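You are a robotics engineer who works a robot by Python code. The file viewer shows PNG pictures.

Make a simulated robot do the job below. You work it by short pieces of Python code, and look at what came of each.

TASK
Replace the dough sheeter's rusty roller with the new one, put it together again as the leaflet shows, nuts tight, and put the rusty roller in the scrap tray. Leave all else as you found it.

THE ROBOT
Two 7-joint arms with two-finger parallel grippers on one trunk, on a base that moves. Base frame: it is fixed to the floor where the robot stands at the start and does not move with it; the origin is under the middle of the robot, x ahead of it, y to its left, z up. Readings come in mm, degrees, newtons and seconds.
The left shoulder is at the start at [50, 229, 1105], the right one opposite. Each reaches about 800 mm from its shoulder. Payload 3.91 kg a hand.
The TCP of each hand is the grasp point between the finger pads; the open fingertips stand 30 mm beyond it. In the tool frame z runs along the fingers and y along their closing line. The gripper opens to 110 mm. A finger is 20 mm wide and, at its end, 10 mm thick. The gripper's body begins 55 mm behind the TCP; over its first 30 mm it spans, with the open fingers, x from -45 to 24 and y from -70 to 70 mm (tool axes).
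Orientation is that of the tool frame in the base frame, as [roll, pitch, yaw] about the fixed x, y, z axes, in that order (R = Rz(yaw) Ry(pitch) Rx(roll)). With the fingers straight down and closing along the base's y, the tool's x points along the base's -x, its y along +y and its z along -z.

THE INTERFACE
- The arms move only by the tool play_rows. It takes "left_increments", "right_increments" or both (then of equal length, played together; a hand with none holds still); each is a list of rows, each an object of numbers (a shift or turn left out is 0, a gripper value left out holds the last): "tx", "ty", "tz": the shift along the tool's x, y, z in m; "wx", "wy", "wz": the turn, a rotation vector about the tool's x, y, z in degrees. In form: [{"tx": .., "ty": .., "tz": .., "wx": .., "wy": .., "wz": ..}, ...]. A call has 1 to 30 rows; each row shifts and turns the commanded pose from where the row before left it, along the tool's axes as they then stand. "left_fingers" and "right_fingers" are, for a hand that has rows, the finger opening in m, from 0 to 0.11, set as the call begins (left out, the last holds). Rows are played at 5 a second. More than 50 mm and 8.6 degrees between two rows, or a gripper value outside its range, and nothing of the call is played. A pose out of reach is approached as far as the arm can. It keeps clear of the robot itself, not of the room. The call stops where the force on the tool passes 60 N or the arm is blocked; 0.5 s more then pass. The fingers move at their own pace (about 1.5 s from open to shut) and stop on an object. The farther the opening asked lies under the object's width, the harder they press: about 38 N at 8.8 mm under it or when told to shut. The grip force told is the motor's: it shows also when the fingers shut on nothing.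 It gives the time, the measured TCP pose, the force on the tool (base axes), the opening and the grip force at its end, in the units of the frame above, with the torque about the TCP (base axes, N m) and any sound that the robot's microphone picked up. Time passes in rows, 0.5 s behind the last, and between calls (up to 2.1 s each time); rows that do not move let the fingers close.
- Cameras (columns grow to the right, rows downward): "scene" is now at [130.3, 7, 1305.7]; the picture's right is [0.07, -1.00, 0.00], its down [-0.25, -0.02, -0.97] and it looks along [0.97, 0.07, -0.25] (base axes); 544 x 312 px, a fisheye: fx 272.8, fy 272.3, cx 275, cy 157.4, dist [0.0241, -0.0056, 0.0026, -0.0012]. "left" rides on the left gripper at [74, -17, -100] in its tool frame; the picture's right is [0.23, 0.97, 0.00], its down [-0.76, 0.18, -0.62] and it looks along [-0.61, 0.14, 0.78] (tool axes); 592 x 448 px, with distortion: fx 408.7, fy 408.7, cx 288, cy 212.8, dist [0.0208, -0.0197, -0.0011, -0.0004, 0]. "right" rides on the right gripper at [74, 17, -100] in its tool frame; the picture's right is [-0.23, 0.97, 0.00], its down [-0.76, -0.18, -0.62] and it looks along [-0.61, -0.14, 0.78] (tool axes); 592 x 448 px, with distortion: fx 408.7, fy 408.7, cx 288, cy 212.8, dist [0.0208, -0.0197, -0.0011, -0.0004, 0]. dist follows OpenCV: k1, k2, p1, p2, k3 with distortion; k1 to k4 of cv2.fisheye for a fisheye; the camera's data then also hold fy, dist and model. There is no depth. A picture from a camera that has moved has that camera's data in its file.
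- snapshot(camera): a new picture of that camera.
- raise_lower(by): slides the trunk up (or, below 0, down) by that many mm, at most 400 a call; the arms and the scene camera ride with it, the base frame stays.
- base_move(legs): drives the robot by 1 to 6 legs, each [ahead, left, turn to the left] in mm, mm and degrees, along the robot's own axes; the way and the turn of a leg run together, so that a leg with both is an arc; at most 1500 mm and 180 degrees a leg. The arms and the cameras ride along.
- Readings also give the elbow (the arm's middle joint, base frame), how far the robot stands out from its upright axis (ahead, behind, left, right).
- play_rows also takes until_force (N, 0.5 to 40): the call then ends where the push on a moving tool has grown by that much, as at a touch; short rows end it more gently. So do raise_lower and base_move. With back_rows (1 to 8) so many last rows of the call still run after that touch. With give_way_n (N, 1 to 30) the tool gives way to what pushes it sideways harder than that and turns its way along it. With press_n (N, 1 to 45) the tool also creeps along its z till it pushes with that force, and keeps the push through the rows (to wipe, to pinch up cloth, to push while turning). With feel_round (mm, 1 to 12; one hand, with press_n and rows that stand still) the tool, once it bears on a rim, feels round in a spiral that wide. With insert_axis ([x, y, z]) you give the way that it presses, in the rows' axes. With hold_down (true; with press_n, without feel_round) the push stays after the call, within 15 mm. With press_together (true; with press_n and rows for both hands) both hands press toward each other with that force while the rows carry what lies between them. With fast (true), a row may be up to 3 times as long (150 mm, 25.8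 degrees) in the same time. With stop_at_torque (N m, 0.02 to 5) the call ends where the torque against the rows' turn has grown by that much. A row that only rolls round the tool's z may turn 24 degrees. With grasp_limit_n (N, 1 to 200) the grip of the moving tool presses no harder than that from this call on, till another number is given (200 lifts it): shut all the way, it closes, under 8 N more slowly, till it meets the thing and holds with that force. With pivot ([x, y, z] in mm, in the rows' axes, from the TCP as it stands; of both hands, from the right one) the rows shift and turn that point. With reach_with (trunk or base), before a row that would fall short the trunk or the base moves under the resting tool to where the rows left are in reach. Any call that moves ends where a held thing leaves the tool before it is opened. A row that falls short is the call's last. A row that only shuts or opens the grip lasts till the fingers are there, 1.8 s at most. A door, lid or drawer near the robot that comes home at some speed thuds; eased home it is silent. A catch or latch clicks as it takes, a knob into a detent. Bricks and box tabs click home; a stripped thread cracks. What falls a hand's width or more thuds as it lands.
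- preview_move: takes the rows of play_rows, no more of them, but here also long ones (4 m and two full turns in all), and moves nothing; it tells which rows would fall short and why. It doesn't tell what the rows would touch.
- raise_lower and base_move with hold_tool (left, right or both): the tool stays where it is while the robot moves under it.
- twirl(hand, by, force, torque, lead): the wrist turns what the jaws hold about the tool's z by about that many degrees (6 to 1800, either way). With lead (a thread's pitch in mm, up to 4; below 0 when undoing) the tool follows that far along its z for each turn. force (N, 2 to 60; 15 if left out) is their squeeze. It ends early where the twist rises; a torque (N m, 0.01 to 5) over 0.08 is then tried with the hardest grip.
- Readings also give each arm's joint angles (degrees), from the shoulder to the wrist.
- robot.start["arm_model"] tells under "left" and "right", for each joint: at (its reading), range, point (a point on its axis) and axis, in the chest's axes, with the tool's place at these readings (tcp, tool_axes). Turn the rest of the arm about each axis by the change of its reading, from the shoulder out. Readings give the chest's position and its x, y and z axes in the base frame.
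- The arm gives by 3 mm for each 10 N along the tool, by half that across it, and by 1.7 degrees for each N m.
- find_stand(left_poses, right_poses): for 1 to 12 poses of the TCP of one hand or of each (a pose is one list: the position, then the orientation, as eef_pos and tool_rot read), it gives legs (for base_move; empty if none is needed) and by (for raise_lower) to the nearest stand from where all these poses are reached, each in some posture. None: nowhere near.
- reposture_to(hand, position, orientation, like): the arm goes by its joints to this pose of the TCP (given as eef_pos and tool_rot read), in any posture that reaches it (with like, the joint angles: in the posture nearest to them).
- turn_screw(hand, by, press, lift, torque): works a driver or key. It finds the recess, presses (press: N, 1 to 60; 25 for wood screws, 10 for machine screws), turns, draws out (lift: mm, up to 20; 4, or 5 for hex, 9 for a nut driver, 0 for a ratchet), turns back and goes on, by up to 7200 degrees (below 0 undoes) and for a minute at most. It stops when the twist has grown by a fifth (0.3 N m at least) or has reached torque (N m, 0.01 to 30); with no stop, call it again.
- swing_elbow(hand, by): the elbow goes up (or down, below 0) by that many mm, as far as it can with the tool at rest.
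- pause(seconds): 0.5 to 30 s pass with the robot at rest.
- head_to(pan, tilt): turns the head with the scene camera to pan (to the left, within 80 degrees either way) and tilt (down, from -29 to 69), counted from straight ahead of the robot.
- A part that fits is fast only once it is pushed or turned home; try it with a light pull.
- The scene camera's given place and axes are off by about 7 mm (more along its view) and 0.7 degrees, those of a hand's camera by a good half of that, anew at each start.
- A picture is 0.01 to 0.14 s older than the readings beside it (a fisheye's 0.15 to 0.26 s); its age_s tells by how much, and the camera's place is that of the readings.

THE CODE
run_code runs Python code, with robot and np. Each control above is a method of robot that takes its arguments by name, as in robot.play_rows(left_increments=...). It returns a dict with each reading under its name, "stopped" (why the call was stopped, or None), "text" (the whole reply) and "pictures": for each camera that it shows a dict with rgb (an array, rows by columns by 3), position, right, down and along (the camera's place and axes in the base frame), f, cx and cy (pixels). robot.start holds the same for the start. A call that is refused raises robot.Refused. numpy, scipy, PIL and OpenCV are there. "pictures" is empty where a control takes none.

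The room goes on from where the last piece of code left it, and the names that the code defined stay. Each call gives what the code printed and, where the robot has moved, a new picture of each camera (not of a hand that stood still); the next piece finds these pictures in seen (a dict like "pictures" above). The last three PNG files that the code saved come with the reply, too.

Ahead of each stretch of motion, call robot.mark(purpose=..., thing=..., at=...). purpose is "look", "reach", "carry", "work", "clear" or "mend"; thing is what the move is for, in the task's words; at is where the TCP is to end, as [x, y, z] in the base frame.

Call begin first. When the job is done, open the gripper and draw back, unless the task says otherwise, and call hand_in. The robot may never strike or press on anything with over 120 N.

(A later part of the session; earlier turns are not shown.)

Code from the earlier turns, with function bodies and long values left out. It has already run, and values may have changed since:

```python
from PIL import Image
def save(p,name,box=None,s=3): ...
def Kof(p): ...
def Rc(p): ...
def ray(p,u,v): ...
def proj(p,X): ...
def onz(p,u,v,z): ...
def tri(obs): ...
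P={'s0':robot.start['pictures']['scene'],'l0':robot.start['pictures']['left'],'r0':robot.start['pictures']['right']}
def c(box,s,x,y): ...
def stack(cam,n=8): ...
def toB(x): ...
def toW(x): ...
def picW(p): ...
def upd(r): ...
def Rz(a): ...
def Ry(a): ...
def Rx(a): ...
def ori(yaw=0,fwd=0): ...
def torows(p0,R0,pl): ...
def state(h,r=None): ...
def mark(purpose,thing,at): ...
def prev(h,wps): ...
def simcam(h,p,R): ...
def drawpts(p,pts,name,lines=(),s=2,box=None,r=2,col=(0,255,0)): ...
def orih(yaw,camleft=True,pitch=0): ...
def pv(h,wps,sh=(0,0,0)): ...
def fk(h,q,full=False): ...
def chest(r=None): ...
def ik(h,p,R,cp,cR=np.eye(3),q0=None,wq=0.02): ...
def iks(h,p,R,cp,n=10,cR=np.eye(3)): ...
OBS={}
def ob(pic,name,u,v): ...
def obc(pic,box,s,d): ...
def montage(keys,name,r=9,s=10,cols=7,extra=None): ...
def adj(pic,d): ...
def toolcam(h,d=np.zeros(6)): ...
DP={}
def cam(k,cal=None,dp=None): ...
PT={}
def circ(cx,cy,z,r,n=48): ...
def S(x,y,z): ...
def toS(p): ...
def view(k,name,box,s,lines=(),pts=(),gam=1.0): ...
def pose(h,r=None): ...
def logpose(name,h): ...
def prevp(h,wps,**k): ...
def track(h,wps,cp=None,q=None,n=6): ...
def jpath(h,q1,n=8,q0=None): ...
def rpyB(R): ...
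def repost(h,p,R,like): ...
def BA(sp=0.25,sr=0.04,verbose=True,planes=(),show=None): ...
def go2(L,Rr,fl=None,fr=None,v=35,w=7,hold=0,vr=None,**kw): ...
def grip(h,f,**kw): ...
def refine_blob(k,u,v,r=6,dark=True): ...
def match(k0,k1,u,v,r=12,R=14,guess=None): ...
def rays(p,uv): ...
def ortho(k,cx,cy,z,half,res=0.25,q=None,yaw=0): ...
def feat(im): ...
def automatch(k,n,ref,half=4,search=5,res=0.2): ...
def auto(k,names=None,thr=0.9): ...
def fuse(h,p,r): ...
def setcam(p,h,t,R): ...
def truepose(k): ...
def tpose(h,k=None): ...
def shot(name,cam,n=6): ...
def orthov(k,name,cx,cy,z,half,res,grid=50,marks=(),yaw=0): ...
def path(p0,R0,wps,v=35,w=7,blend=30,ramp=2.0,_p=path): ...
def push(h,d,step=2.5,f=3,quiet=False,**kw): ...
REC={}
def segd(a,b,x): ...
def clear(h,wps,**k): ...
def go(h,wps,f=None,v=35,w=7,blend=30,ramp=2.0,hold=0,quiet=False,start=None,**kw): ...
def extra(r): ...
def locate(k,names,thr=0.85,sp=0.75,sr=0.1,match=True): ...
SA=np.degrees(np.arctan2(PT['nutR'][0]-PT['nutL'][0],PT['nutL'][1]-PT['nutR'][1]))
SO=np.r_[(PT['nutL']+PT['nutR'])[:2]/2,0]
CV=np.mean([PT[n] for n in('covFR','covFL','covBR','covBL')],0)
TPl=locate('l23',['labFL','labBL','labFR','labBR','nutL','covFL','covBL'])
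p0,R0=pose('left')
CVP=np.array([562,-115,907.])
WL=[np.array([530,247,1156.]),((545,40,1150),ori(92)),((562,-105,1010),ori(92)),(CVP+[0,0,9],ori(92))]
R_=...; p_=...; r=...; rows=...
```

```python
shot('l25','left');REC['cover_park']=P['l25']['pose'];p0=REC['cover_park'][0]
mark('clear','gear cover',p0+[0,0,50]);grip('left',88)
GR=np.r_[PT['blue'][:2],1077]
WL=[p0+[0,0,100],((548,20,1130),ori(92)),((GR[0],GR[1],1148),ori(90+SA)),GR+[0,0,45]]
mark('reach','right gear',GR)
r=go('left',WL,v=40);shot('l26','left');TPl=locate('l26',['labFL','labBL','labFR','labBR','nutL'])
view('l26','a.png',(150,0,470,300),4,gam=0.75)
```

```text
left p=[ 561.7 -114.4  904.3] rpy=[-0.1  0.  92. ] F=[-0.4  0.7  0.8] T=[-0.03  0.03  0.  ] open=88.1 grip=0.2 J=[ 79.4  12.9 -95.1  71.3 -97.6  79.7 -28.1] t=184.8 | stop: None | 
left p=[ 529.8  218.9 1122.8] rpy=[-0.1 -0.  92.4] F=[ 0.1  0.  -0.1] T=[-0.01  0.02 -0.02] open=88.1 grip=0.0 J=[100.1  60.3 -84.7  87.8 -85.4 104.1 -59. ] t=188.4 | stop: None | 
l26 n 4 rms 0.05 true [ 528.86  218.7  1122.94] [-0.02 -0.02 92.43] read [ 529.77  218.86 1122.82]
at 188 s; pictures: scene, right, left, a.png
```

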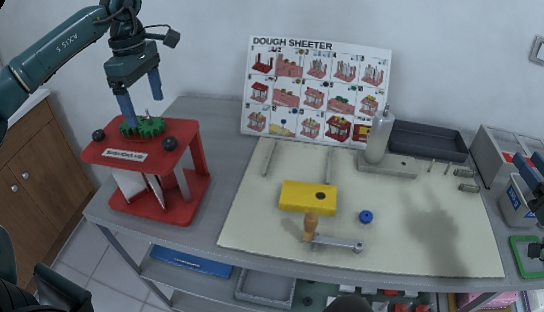

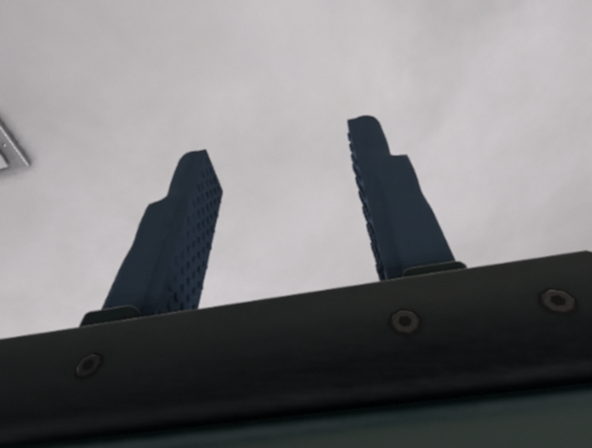

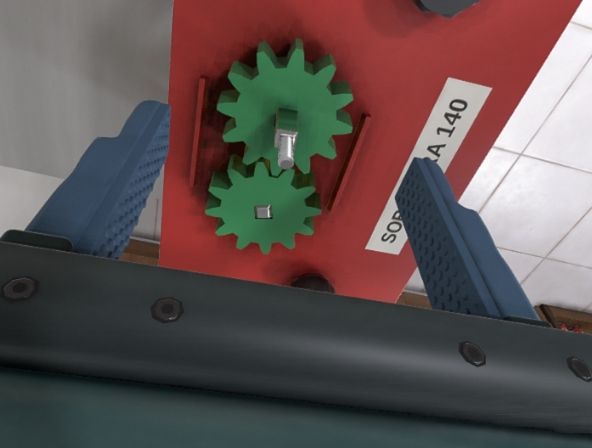

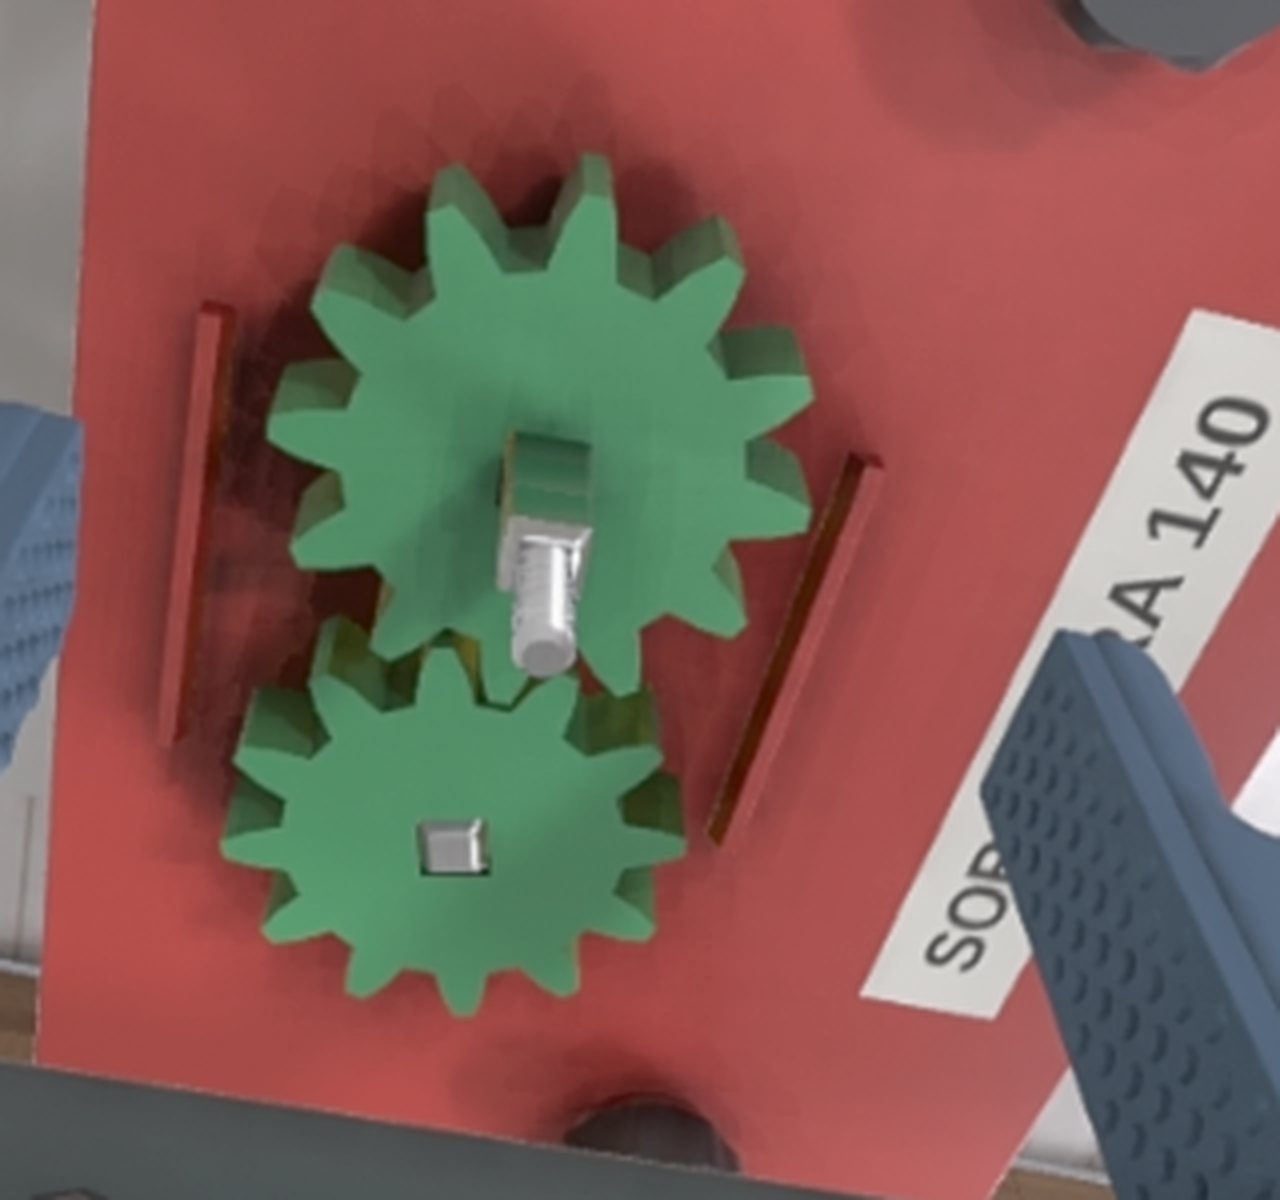

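```python
q=cam('l26')
tipsR=[(440,205),(596,200),(742,268),(812,390),(808,520),(738,632),(628,692),(503,702),(380,655),(295,558),(270,432),(315,305)]
tipsL=[(440,650),(568,672),(662,752),(686,845),(650,935),(568,993),(462,1015),(355,995),(268,937),(222,848),(238,755),(315,680)]
def gearfit(q,uv,z):
    X=np.array([onz(q,*u,z) for u in uv]);cn=X.mean(0);d=X-cn;a=np.arctan2(d[:,1],d[:,0]);ph=np.degrees(np.angle(np.exp(12j*a).mean()))/12
    return cn,np.hypot(d[:,0],d[:,1]).mean(),ph
for z in(1055,1057,1059):
    for T in(tipsR,tipsL): cn,rr,ph=gearfit(q,[c((150,0),4,*u) for u in T],z);print(z,cn,toS(cn),round(rr,1),round(ph,1))
orthov('l26','a.png',530,247,1057.5,(50,75),0.12,grid=10)
for z in(1045,1047): print([toS(onz(q,*c((150,0),4,*u),z)) for u in[(200,315),(222,317),(160,742),(178,745),(866,465),(884,468),(722,848),(737,850)]])
print([toS(onz(q,*c((150,0),4,*u),1042)) for u in[(236,305),(850,452),(707,835)]])
```

```text
1055 [ 530.1  222.9 1055. ] [  44.4  -24.2 1055. ] 30.9 5.2
1055 [ 527.7  277.7 1055. ] [  44.    30.6 1055. ] 30.9 -13.9
1057 [ 530.3  222.  1057. ] [  44.6  -25.1 1057. ] 30.5 5.2
1057 [ 528.   276.1 1057. ] [  44.2   29.1 1057. ] 30.6 -13.9
1059 [ 530.6  221.1 1059. ] [  44.8  -26.  1059. ] 30.2 5.2
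1059 [ 528.2  274.5 1059. ] [  44.5   27.5 1059. ] 30.2 -13.9
[array([  85.2,  -29.5, 1045. ]), array([  82.8,  -29.9, 1045. ]), array([  84.8,   29.9, 1045. ]), array([  82.4,   29.8, 1045. ]), array([   6.5,  -29.8, 1045. ]), array([   4.2,  -30. , 1045. ]), array([   6.1,   29.7, 1045. ]), array([   3.9,   29.5, 1045. ])]
[array([  85. ,  -30.4, 1047. ]), array([  82.6,  -30.7, 1047. ]), array([  84.5,   28.4, 1047. ]), array([  82.2,   28.3, 1047. ]), array([   7.1,  -30.6, 1047. ]), array([   4.9,  -30.8, 1047. ]), array([   6.7,   28.2, 1047. ]), array([   4.6,   28.1, 1047. ])]
[array([  81.8,  -30.4, 1042. ]), array([   8. ,  -29.7, 1042. ]), array([   8. ,   30.1, 1042. ])]
at 188 s; pictures: a.png
```

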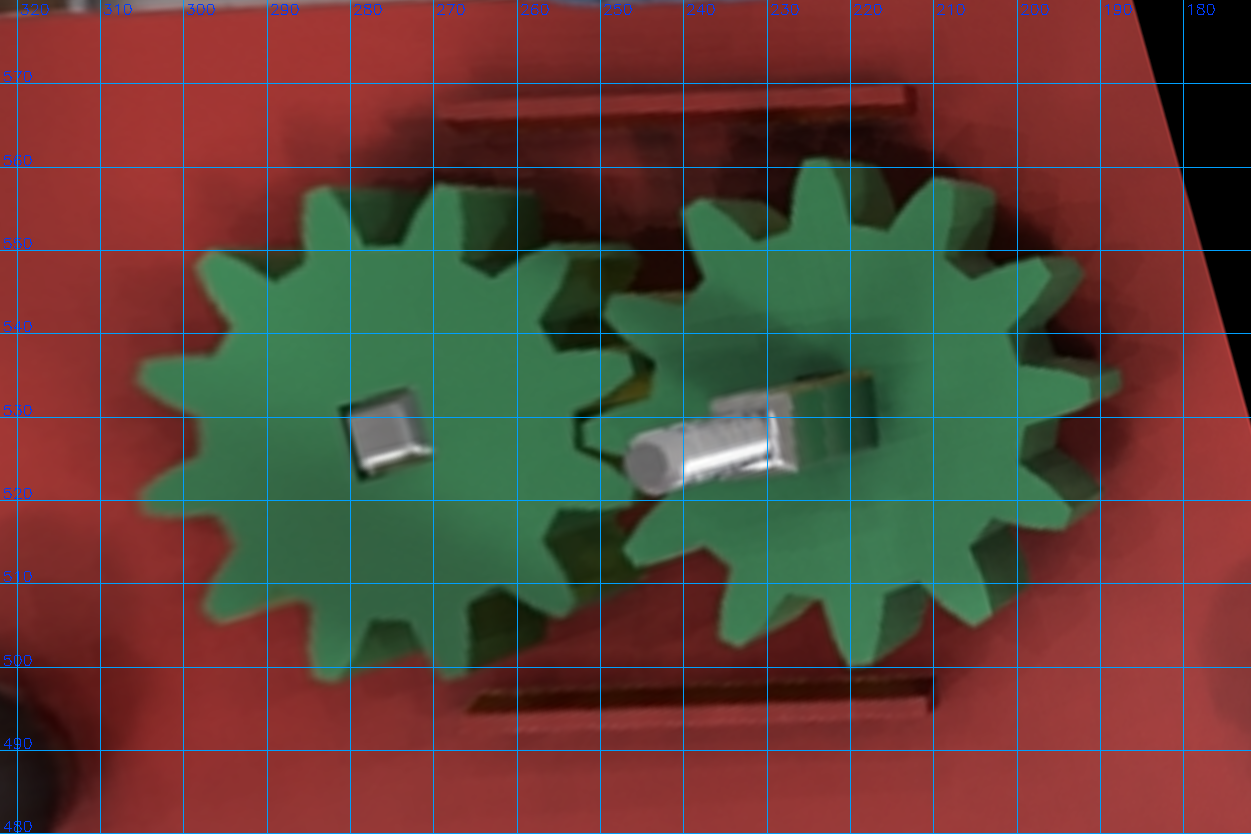

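```python
GR=np.array([530.4,220.5,1078.])
r=go('left',[(GR+[0,0,20],ori(80.2)),GR],v=14,w=5,f=76,start=TPl)
shot('l27','left');t=locate('l27',['labFL','labBL','labFR','labBR','nutL'])
orthov('l27','a.png',530,247,1060,(50,75),0.12,grid=10,marks=[[t[0]+t[1]@[a,b,18] for a,b in((10,38),(-10,38),(-10,-38),(10,-38),(10,38))]])
```

```text
left p=[ 531.6  220.9 1077.7] rpy=[ 0.1 -0.  80.1] F=[-0.5  0.6  0.1] T=[-0.04  0.01  0.01] open=76.4 grip=0.0 J=[ 94.9  61.5 -85.8  89.2 -87.8  98.6 -71.7] t=190.1 | stop: None | 
l27 n 2 rms 0.06 true [ 532.1   220.51 1077.37] [ 0.06 -0.03 80.08] read [ 531.56  220.88 1077.67]
at 190 s; pictures: scene, left, a.png
```

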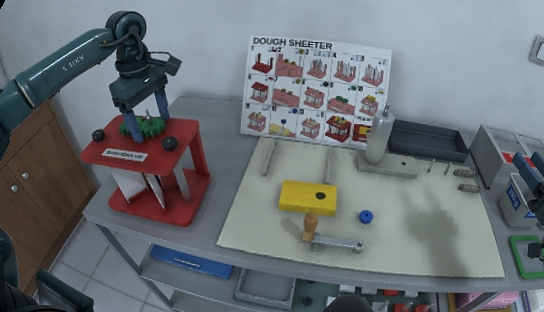

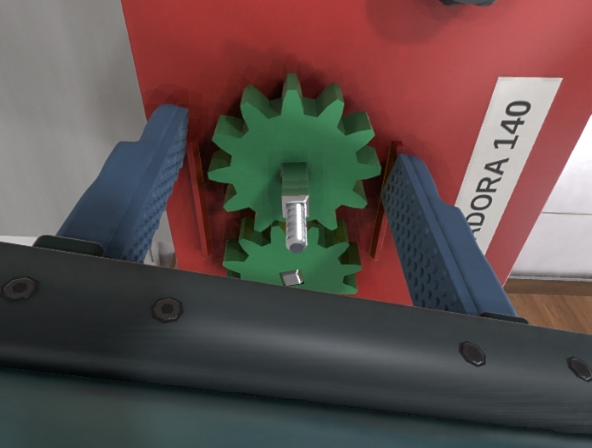

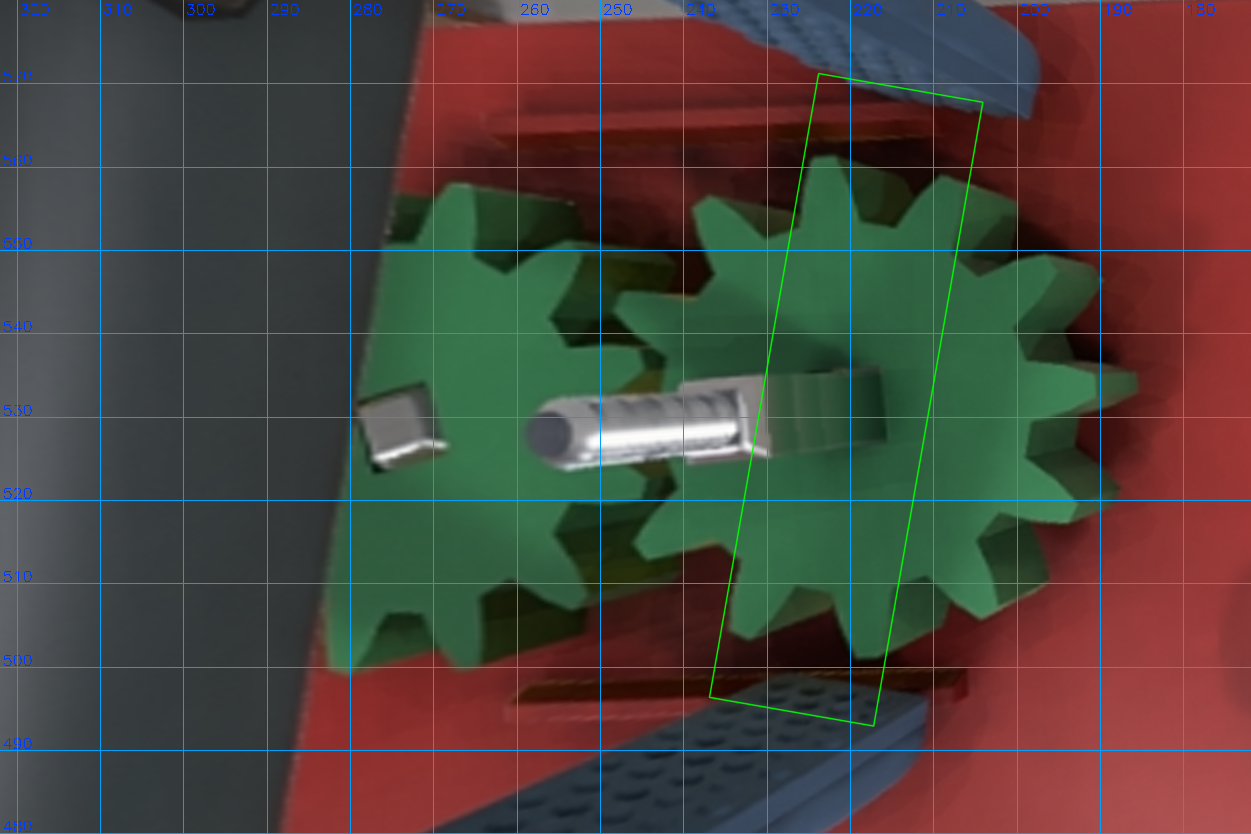

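```python
r=go('left',[np.array([530.9,220.4,1077.6])],f=51,hold=5,start=t)
shot('l28','left');REC['gearR_on']=locate('l28',['labFL','labBL','labFR','labBR','nutL'])
mark('carry','right gear',(455,-45,903))
r=push('left',[0,0,62],step=4,f=14)
shot('l29','left');t=locate('l29',['labFL','labBL','labFR','labBR','nutL'])
```

```text
left p=[ 531.4  221.  1078.1] rpy=[ 0.  -0.  80.1] F=[ 0.2  0.4 -0.3] T=[ 0.    0.02 -0.01] open=57.6 grip=22.7 J=[ 94.9  61.6 -85.7  89.4 -87.7  98.6 -71.6] t=191.4 | stop: None | 
l28 n 2 rms 0.03 true [ 531.23  220.47 1078.06] [ 0.05 -0.02 80.1 ] read [ 531.42  220.96 1078.11]
left p=[ 530.1  220.8 1140.2] rpy=[ 0.1 -0.  80. ] F=[ 0.4 -0.3  0.7] T=[-0.    0.01  0.01] open=57.6 grip=22.9 J=[100.7  59.5 -82.5  86.1 -85.5 106.9 -71.9] t=195.0 | stop: None | 
l29 n 3 rms 0.06 true [ 529.93  220.46 1139.86] [ 0.08  0.02 80.07] read [ 530.07  220.84 1140.22]
at 195 s; pictures: scene, left
```

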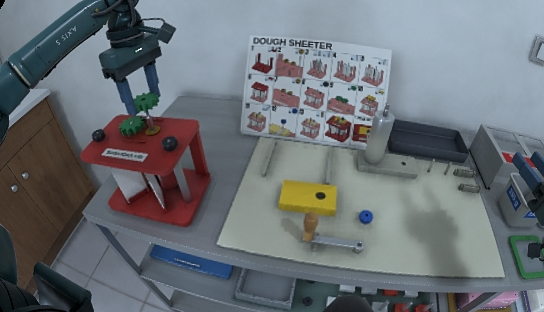

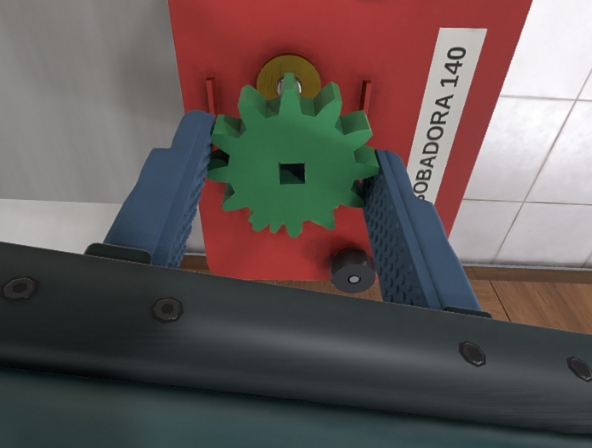

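```python
GP=np.array([468,-42,902.])
WL=[np.array([525,150,1146.]),((490,10,1120),ori(85)),((470,-40,1000),ori(90)),(GP+[0,0,8],ori(90))]
if clear('left',WL,v=35,w=6)>80 and prevp('left',WL,v=35,w=6):
    r=go('left',WL,v=35,w=6,start=t);print('elbow',toW(r['left_elbow']))
    r=push('left',[0,0,-14],step=2.5,f=3)
shot('l30','left');REC['gearR_park']=P['l30']['pose']
```

```text
clear {'stud': 162, 'nutR': 120, 'plateFR': 104, 'plateBR': 183} err 0.0 [  85.2   32.1 -103.9  103.8  -98.1   75.1  -16.7]
15 every row is in reach
left p=[469.3 -43.2 911.7] rpy=[ 0.2  0.2 90. ] F=[-0.1 -0.   0. ] T=[ 0.   -0.01 -0.01] open=57.6 grip=22.9 J=[  77.2   33.   -95.6  103.  -103.2   80.2  -18. ] t=198.4 | stop: None | 
elbow [ 359.   233.4 1154.1]
left p=[469.5 -42.4 898.7] rpy=[ 0.2  0.2 90. ] F=[-0.2  0.3  0.9] T=[ 0.03 -0.01  0.01] open=57.6 grip=23.3 J=[  75.9   32.7  -96.3  102.  -104.5   79.   -18.3] t=199.8 | stop: None |
at 200 s; pictures: scene, left
```

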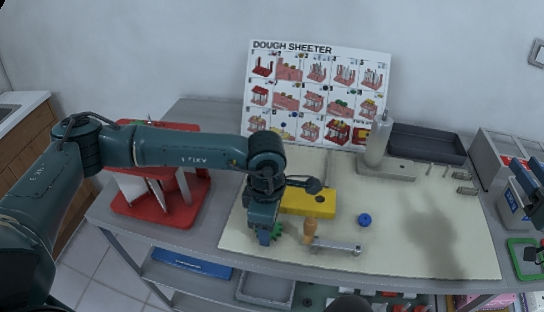

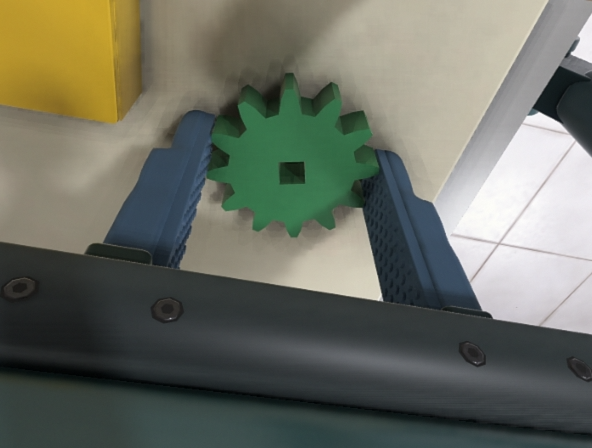

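```python
p0=REC['gearR_park'][0]
mark('clear','right gear',p0+[0,0,50]);grip('left',74)
GL=np.r_[S(44.6,26.7,0)[:2],1078.]
WL=[p0+[0,0,110],((500,40,1135),ori(91)),((GL[0],GL[1],1142),ori(91.1)),GL+[0,0,24]]
mark('reach','left gear',GL)
r=go('left',WL,v=40);shot('l31','left');t=locate('l31',['labFL','labBL','labFR','labBR','nutL'])
orthov('l31','a.png',530,262,1060,(50,65),0.12,grid=10)
```

```text
left p=[469.5 -42.7 897.8] rpy=[-0.   0.1 90.1] F=[ 1.3 -0.8  2.9] T=[ 0.02 -0.02  0.01] open=73.5 grip=0.1 J=[  75.9   32.7  -96.4  102.2 -104.8   79.   -18. ] t=200.6 | stop: None | 
left p=[ 528.9  275.8 1101. ] rpy=[ 0.  -0.  91.1] F=[-0.8  0.9 -0.3] T=[-0.   -0.01  0.  ] open=73.5 grip=0.0 J=[ 92.6  65.  -80.7  83.9 -90.3 101.7 -69.8] t=204.2 | stop: None | 
l31 n 2 rms 0.14 true [ 528.88  275.94 1101.  ] [ 0.03 -0.02 91.02] read [ 528.91  275.79 1101.  ]
at 204 s; pictures: scene, left, a.png
```

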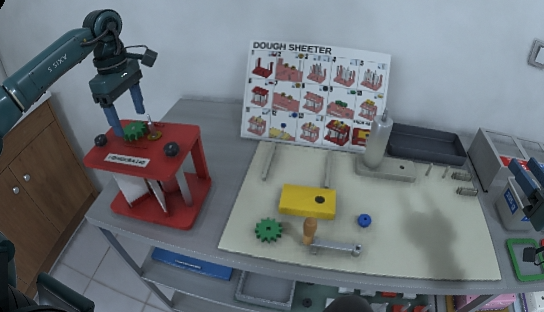

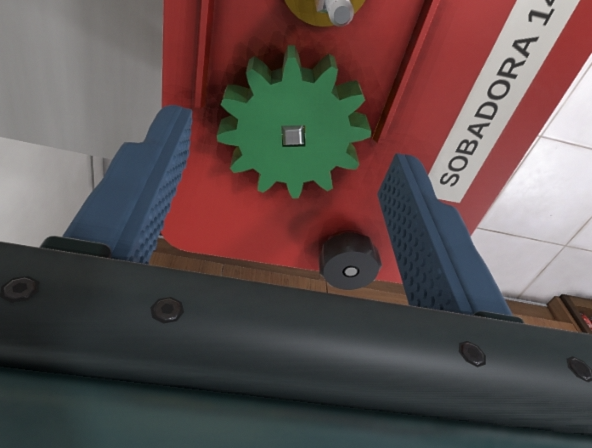

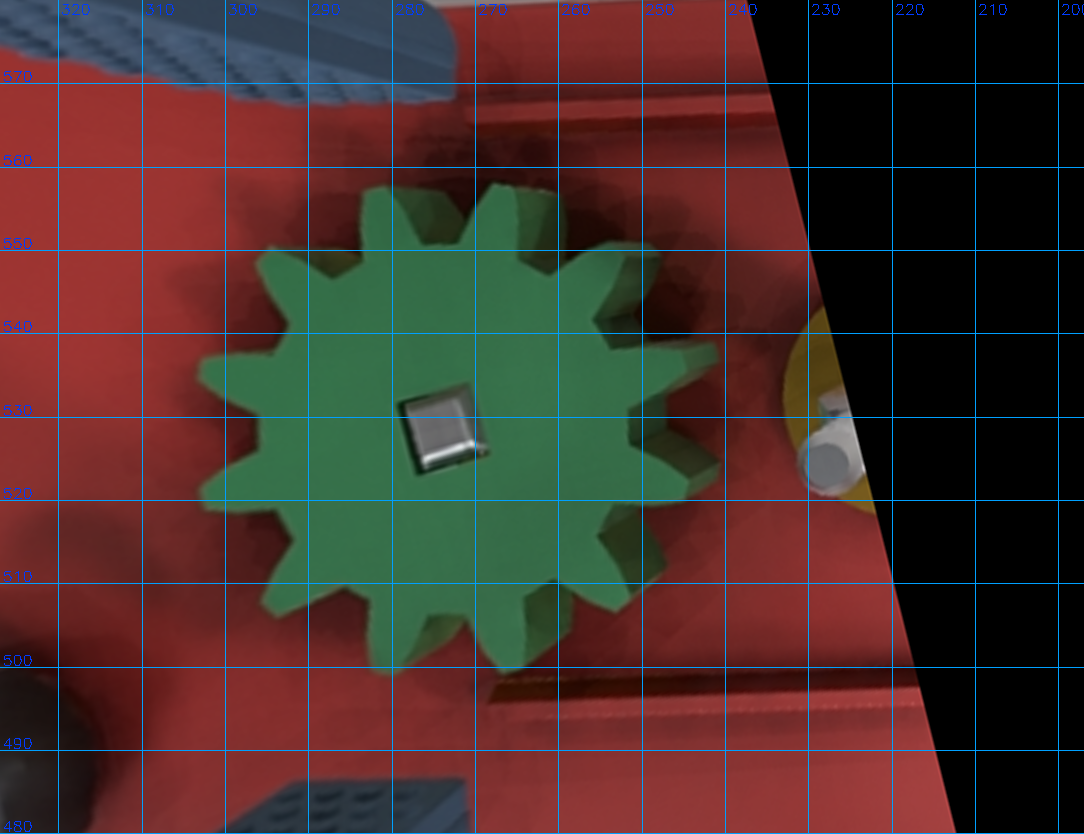

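```python
GL=np.array([528.2,273.8,1079.3])
r=go('left',[(GL,ori(91.1))],v=12,start=t)
r=grip('left',51)
shot('l32','left');REC['gearL_on']=locate('l32',['labFL','labBL','nutL'])
mark('carry','left gear',(548,-5,900))
r=push('left',[0,0,20],step=4,f=14)
shot('l33','left')
```

```text
left p=[ 528.9  272.3 1078.9] rpy=[ 0.   0.  91.1] F=[ 0.4  0.3 -0.3] T=[-0.    0.01  0.  ] open=73.5 grip=0.1 J=[ 90.1  65.5 -81.3  85.3 -90.8  98.8 -69. ] t=205.4 | stop: None | 
left p=[ 528.8  272.3 1078.8] rpy=[ 0.   0.  91.1] F=[ 0.   0.2 -0.4] T=[-0.   -0.02 -0.01] open=57.6 grip=22.6 J=[ 90.1  65.5 -81.3  85.3 -90.8  98.8 -69. ] t=206.5 | stop: None | 
l32 n 1 rms 0.02 true [ 528.55  272.32 1078.98] [ 0.03  0.   91.07] read [ 528.83  272.28 1078.76]
left p=[ 526.9  271.9 1098.8] rpy=[ 0. -0. 91.] F=[-0.6  0.1 -0.4] T=[ 0.03 -0.01  0.  ] open=57.6 grip=22.4 J=[ 94.8  65.2 -83.7  84.7 -89.1 100.8 -69. ] t=208.0 | stop: None |
at 208 s; pictures: scene, left
```

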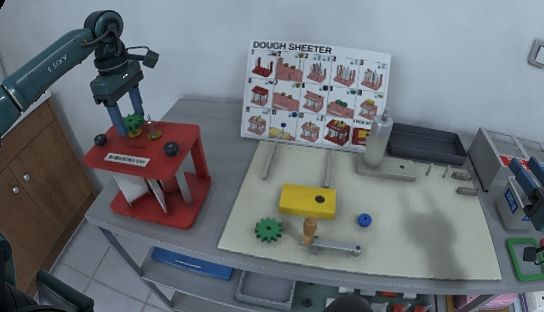

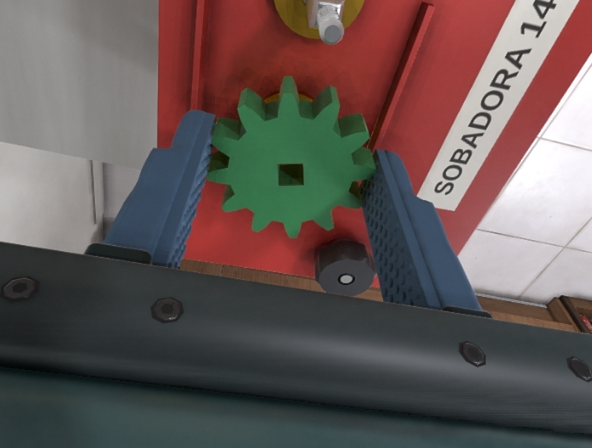

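```python
GP=np.array([552,-10,899.5])
WL=[np.array([528,272,1146.]),((545,40,1135),ori(91)),((552,-8,1000),ori(91)),(GP+[0,0,8],ori(91))]
if clear('left',WL,v=35,w=6,blend=20)>78 and prevp('left',WL,v=35,w=6,blend=20):
    r=go('left',WL,v=35,w=6,blend=20);print('elbow',toW(r['left_elbow']))
    r=push('left',[0,0,-12],step=2.5,f=2.5)
shot('l34','left');REC['gearL_park']=P['l34']['pose']
```

```text
clear {'stud': 137, 'nutR': 95, 'plateFR': 107, 'plateBR': 131} err 0.0 [  83.1   29.5 -101.7   83.5  -94.5   74.3  -33.7]
17 every row is in reach
left p=[555.  -10.8 906.4] rpy=[-0.  -0.  90.9] F=[ 0.3 -1.2 -0.6] T=[-0.04 -0.    0.  ] open=57.6 grip=23.1 J=[  76.8   29.9  -92.6   82.9 -100.4   79.6  -34.6] t=211.9 | stop: None | 
elbow [ 367.9  214.7 1155.8]
left p=[553.6 -10.4 899.9] rpy=[ 0.  0. 91.] F=[0.1 0.5 0.4] T=[-0.01 -0.03  0.03] open=57.6 grip=22.6 J=[  76.2   29.9  -92.9   82.6 -100.9   78.9  -34.7] t=213.4 | stop: stopped in row 5 (left hand): the force on the tool changed by as much as was asked; the commanded pose now lies on the row's line, as far along as the tool got |
at 213 s; pictures: scene, left
```

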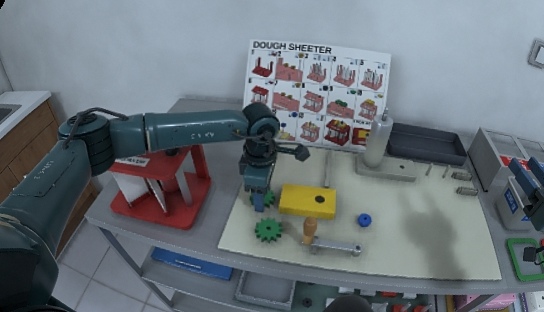

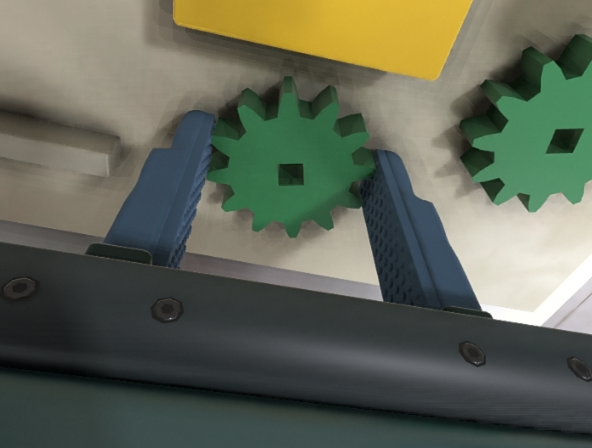

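```python
locate('l20',['labFL','labBL','nutR','nutL']);locate('l33',['labFL','labBL','nutL'])
a=orthov('l20',None,*PT['nutR'][:2],1059,25,0.08,grid=10);b=orthov('l7',None,*PT['nutR'][:2],1059,25,0.08,grid=10)
c1=orthov('l20',None,*PT['nutL'][:2],1059,25,0.08,grid=10);d=orthov('l33',None,*PT['nutL'][:2],1059,25,0.08,grid=10)
im=np.vstack([np.hstack([a,b]),np.hstack([c1,d])]);Image.fromarray((255*(im/255)**0.6).astype(np.uint8)).save('a.png')
```

```text
l20 n 4 rms 0.16 true [ 487.81  215.91 1158.15] [   0.27    0.18 -175.48] read [ 486.97  215.83 1158.27]
l33 n 3 rms 2.57 true [ 527.43  272.41 1098.75] [ 0.02 -0.03 91.  ] read [ 526.88  271.9  1098.81]
at 213 s; pictures: a.png
```

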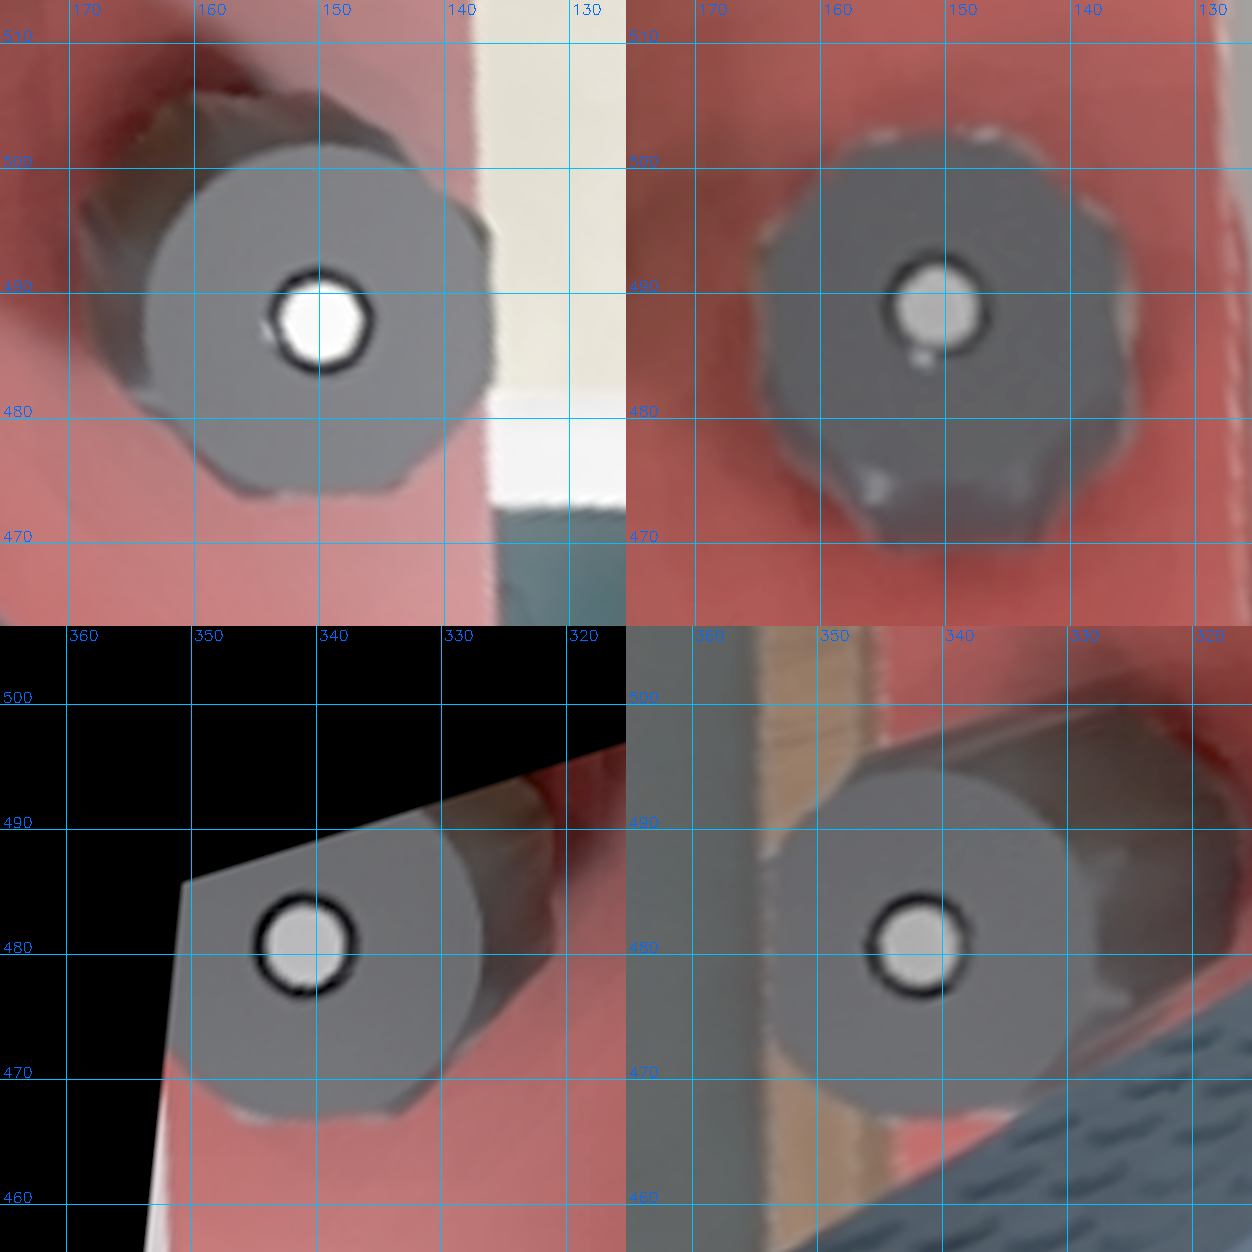

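```python
for k in list(OBS):
    if k[0]=='l33': del OBS[k]
DP.pop('l33',None)
p0=REC['gearL_park'][0]
mark('clear','left gear',p0+[0,0,50]);grip('left',72)
NR=np.r_[PT['nutR'][:2],1076.5]
WL=[p0+[0,0,120],((520,40,1115),ori(92)),((NR[0],NR[1],1122),ori(92)),NR+[0,0,22]]
mark('reach','right black nut',NR)
p_,R_=pose('left');rows=torows(p_,R_,path(p_,R_,WL,40,8))
r=upd(robot.play_rows(left_increments=rows[:2]));
r=upd(robot.play_rows(left_increments=rows[2:],left_fingers=0.046));print(state('left'),r['stopped'])
shot('l35','left');t=locate('l35',['labFL','labBL','labFR','labBR','nutR'])
view('l35','a.png',(60,0,500,300),3,gam=0.75)
```

```text
left p=[553.6 -10.4 899.9] rpy=[ 0.  0. 91.] F=[-0.3 -0.3  1. ] T=[ 0.03  0.02 -0.01] open=71.4 grip=0.0 J=[  76.2   29.9  -92.9   82.6 -100.9   78.9  -34.6] t=214.1 | stop: None | 
left p=[ 487.3  151.9 1098. ] rpy=[ 0.1  0.1 92.2] F=[-0.3 -0.1  0.1] T=[-0.01  0.    0.03] open=45.8 grip=0.0 J=[ 93.3  61.3 -81.7 104.6 -85.5 100.4 -43.6] t=217.2 None
l35 n 2 rms 0.15 true [ 487.32  151.57 1097.97] [ 0.09  0.06 92.17] read [ 487.34  151.93 1098.  ]
at 217 s; pictures: scene, left, a.png
```

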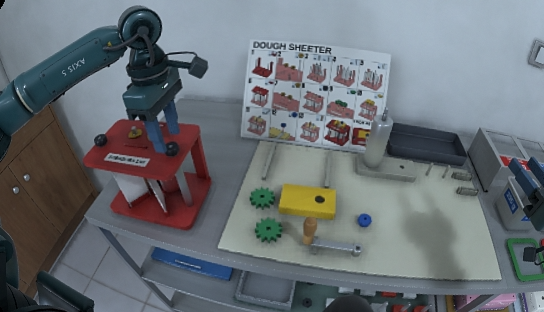

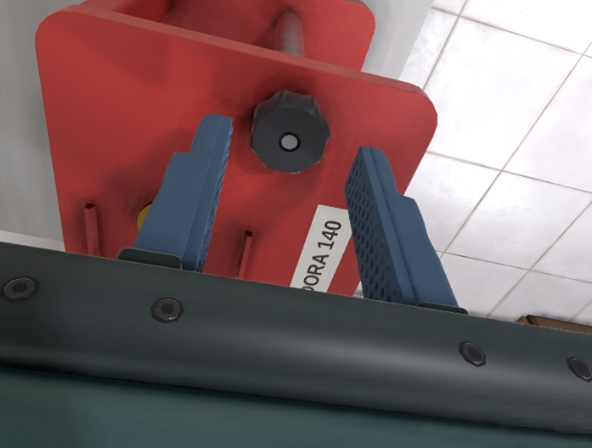

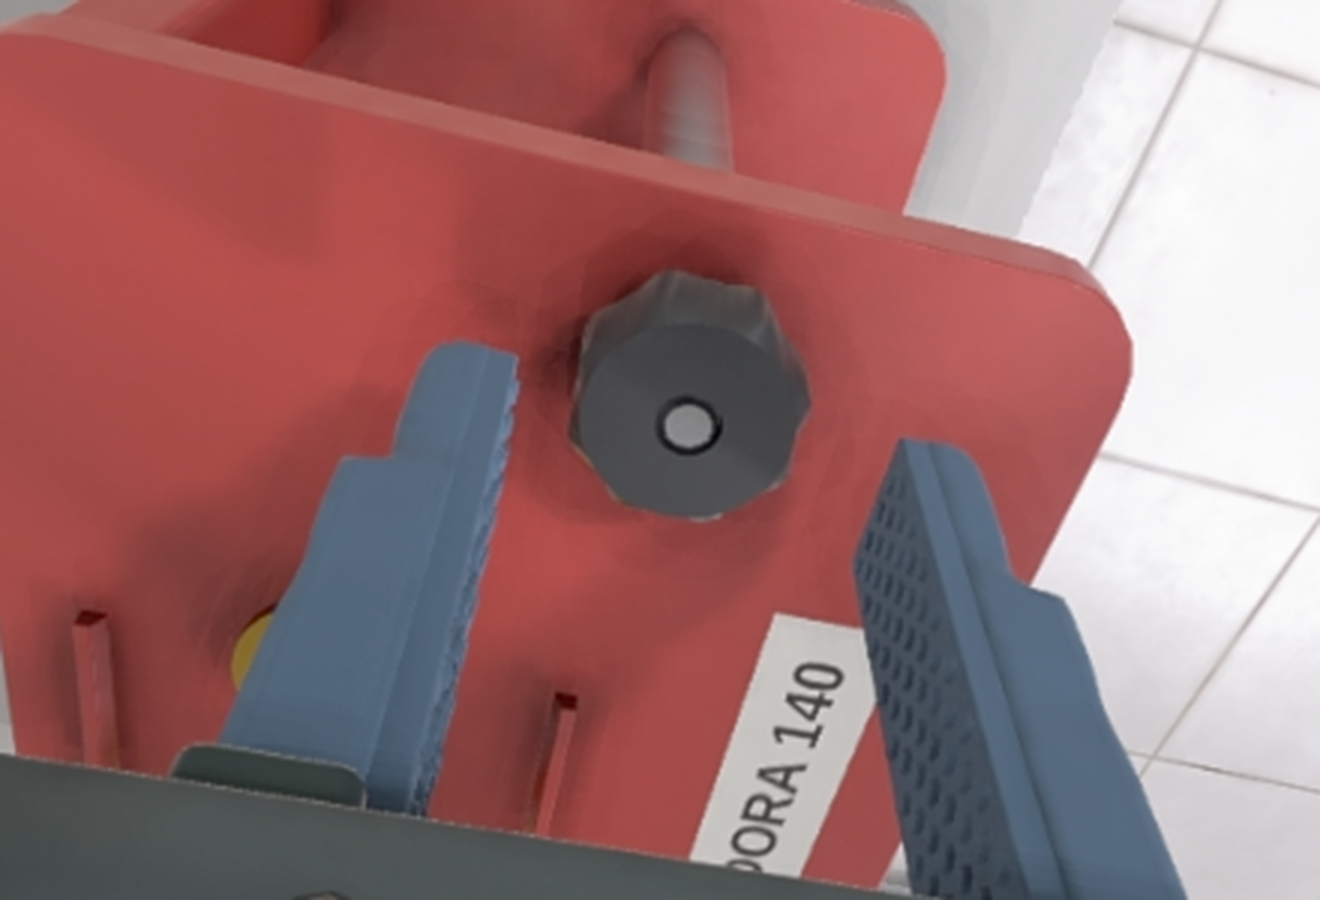

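```python
r=go('left',[(NR+[-0.3,0.2,0],ori(92))],v=12,start=t)
shot('l36','left');t=locate('l36',['labFR','labBR','nutR'])
if np.hypot(*(t[0]-NR)[:2])<1.3:
    mark('work','right black nut',NR+[0,0,2])
    r=upd(robot.twirl(hand='left',by=-360,force=20,torque=1.5,lead=-1.5));print(state('left'),r['stopped'],extra(r))
    shot('l37','left');shot('s37','scene');print(onz(cam('l37'),291,176,1062))
```

```text
left p=[ 489.   150.6 1076.3] rpy=[ 0.1  0.1 92.3] F=[0.9 0.3 1. ] T=[0.   0.   0.01] open=45.8 grip=0.0 J=[ 90.9  61.5 -82.6 105.1 -87.3  97.8 -43.5] t=218.3 | stop: None | 
l36 n 2 rms 0.11 true [ 488.75  150.21 1076.37] [ 0.14  0.06 92.28] read [ 488.98  150.65 1076.25]
left p=[ 489.1  149.8 1077.2] rpy=[  0.   -0.1 -88.2] F=[-0.2  0.  -0.9] T=[-0.01  0.02  0.02] open=47.1 grip=0.1 J=[ 80.4  60.2 -68.9 105.3 -91.3 103.4 136.2] t=241.2 None fingers rolled: -360.0 | strokes: 3
[ 489.   149.9 1062. ]
at 241 s; pictures: scene, left
```

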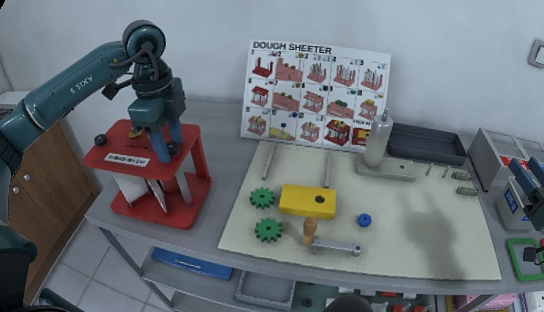

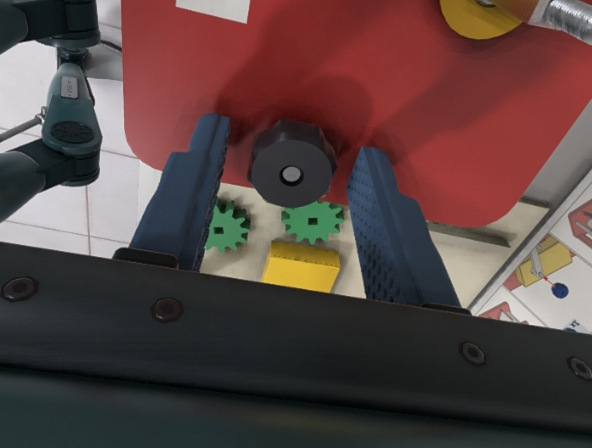

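```python
t=locate('l37',['labFR','labBR'])
view('l37','a.png',(230,100,360,220),8,gam=0.6,lines=[circ(*PT['nutR'][:2],1060.3,3.2),circ(*PT['nutR'][:2],1061.8,4.3),circ(*PT['nutR'][:2],1061.8,14)])
if np.linalg.norm(t[0]-P['l37']['pose'][0])<2:
    mark('work','right black nut',NR+[0,0,12])
    r=upd(robot.twirl(hand='left',by=-1800,force=15,lead=-1.5));print(state('left'),r['stopped'],extra(r))
    shot('l38','left')
```

```text
l37 n 1 rms 0.04 true [ 488.25  150.4  1077.02] [  0.01  -0.11 -88.16] read [ 489.07  149.75 1077.22]
left p=[ 488.3  149.6 1080.8] rpy=[  0.2   0.2 -77.9] F=[-0.5 -0.2 -0.4] T=[0.   0.01 0.  ] open=47.1 grip=0.0 J=[ 70.7  57.3 -55.4 105.3 -95.8 110.2 146.3] t=312.2 None fingers rolled: -910.0 | strokes: 6
at 312 s; pictures: scene, left, a.png
```

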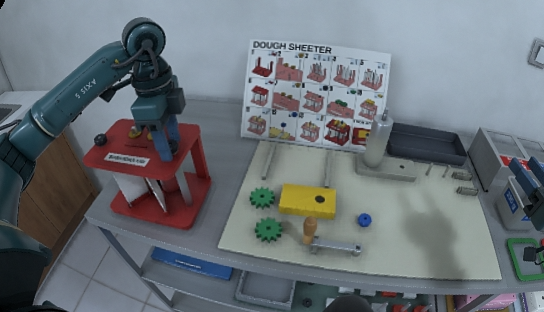

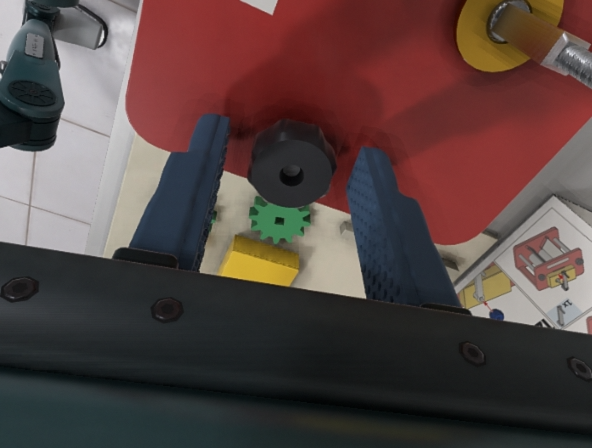

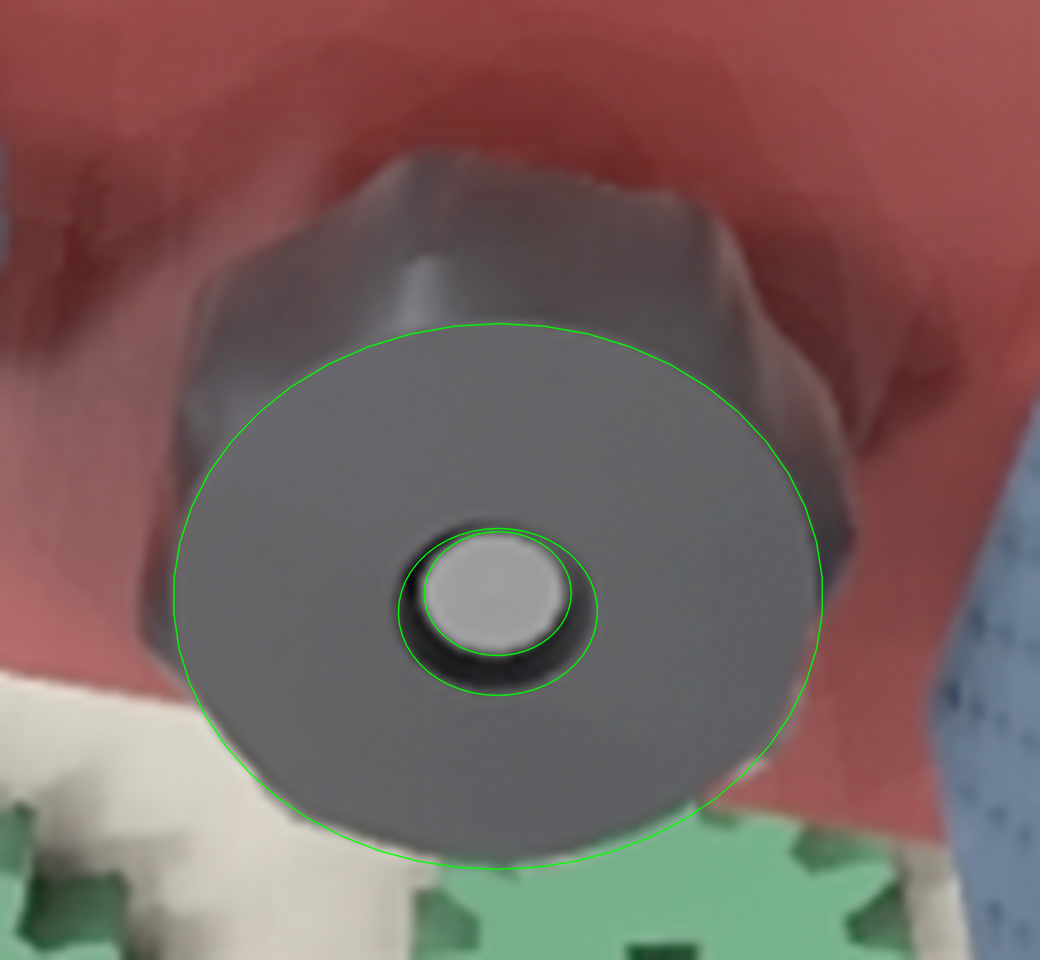

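```python
r=upd(robot.twirl(hand='left',by=-900,force=15,lead=-1.5));print(state('left'),r['stopped'],extra(r));print(toW(r['left_elbow']))
shot('l39','left')
```

```text
left p=[ 488.1  149.6 1086.5] rpy=[ -0.    0.  -77.7] F=[-0.1  0.4 -0.2] T=[-0.02  0.    0.02] open=30.4 grip=14.9 J=[ 74.5  58.1 -59.3 104.9 -93.6 108.9 146.6] t=328.9 it has come off its thread and is still held fingers rolled: -180.0 | strokes: 2
[ 271.   335.4 1180. ]
at 329 s; pictures: scene, left
```

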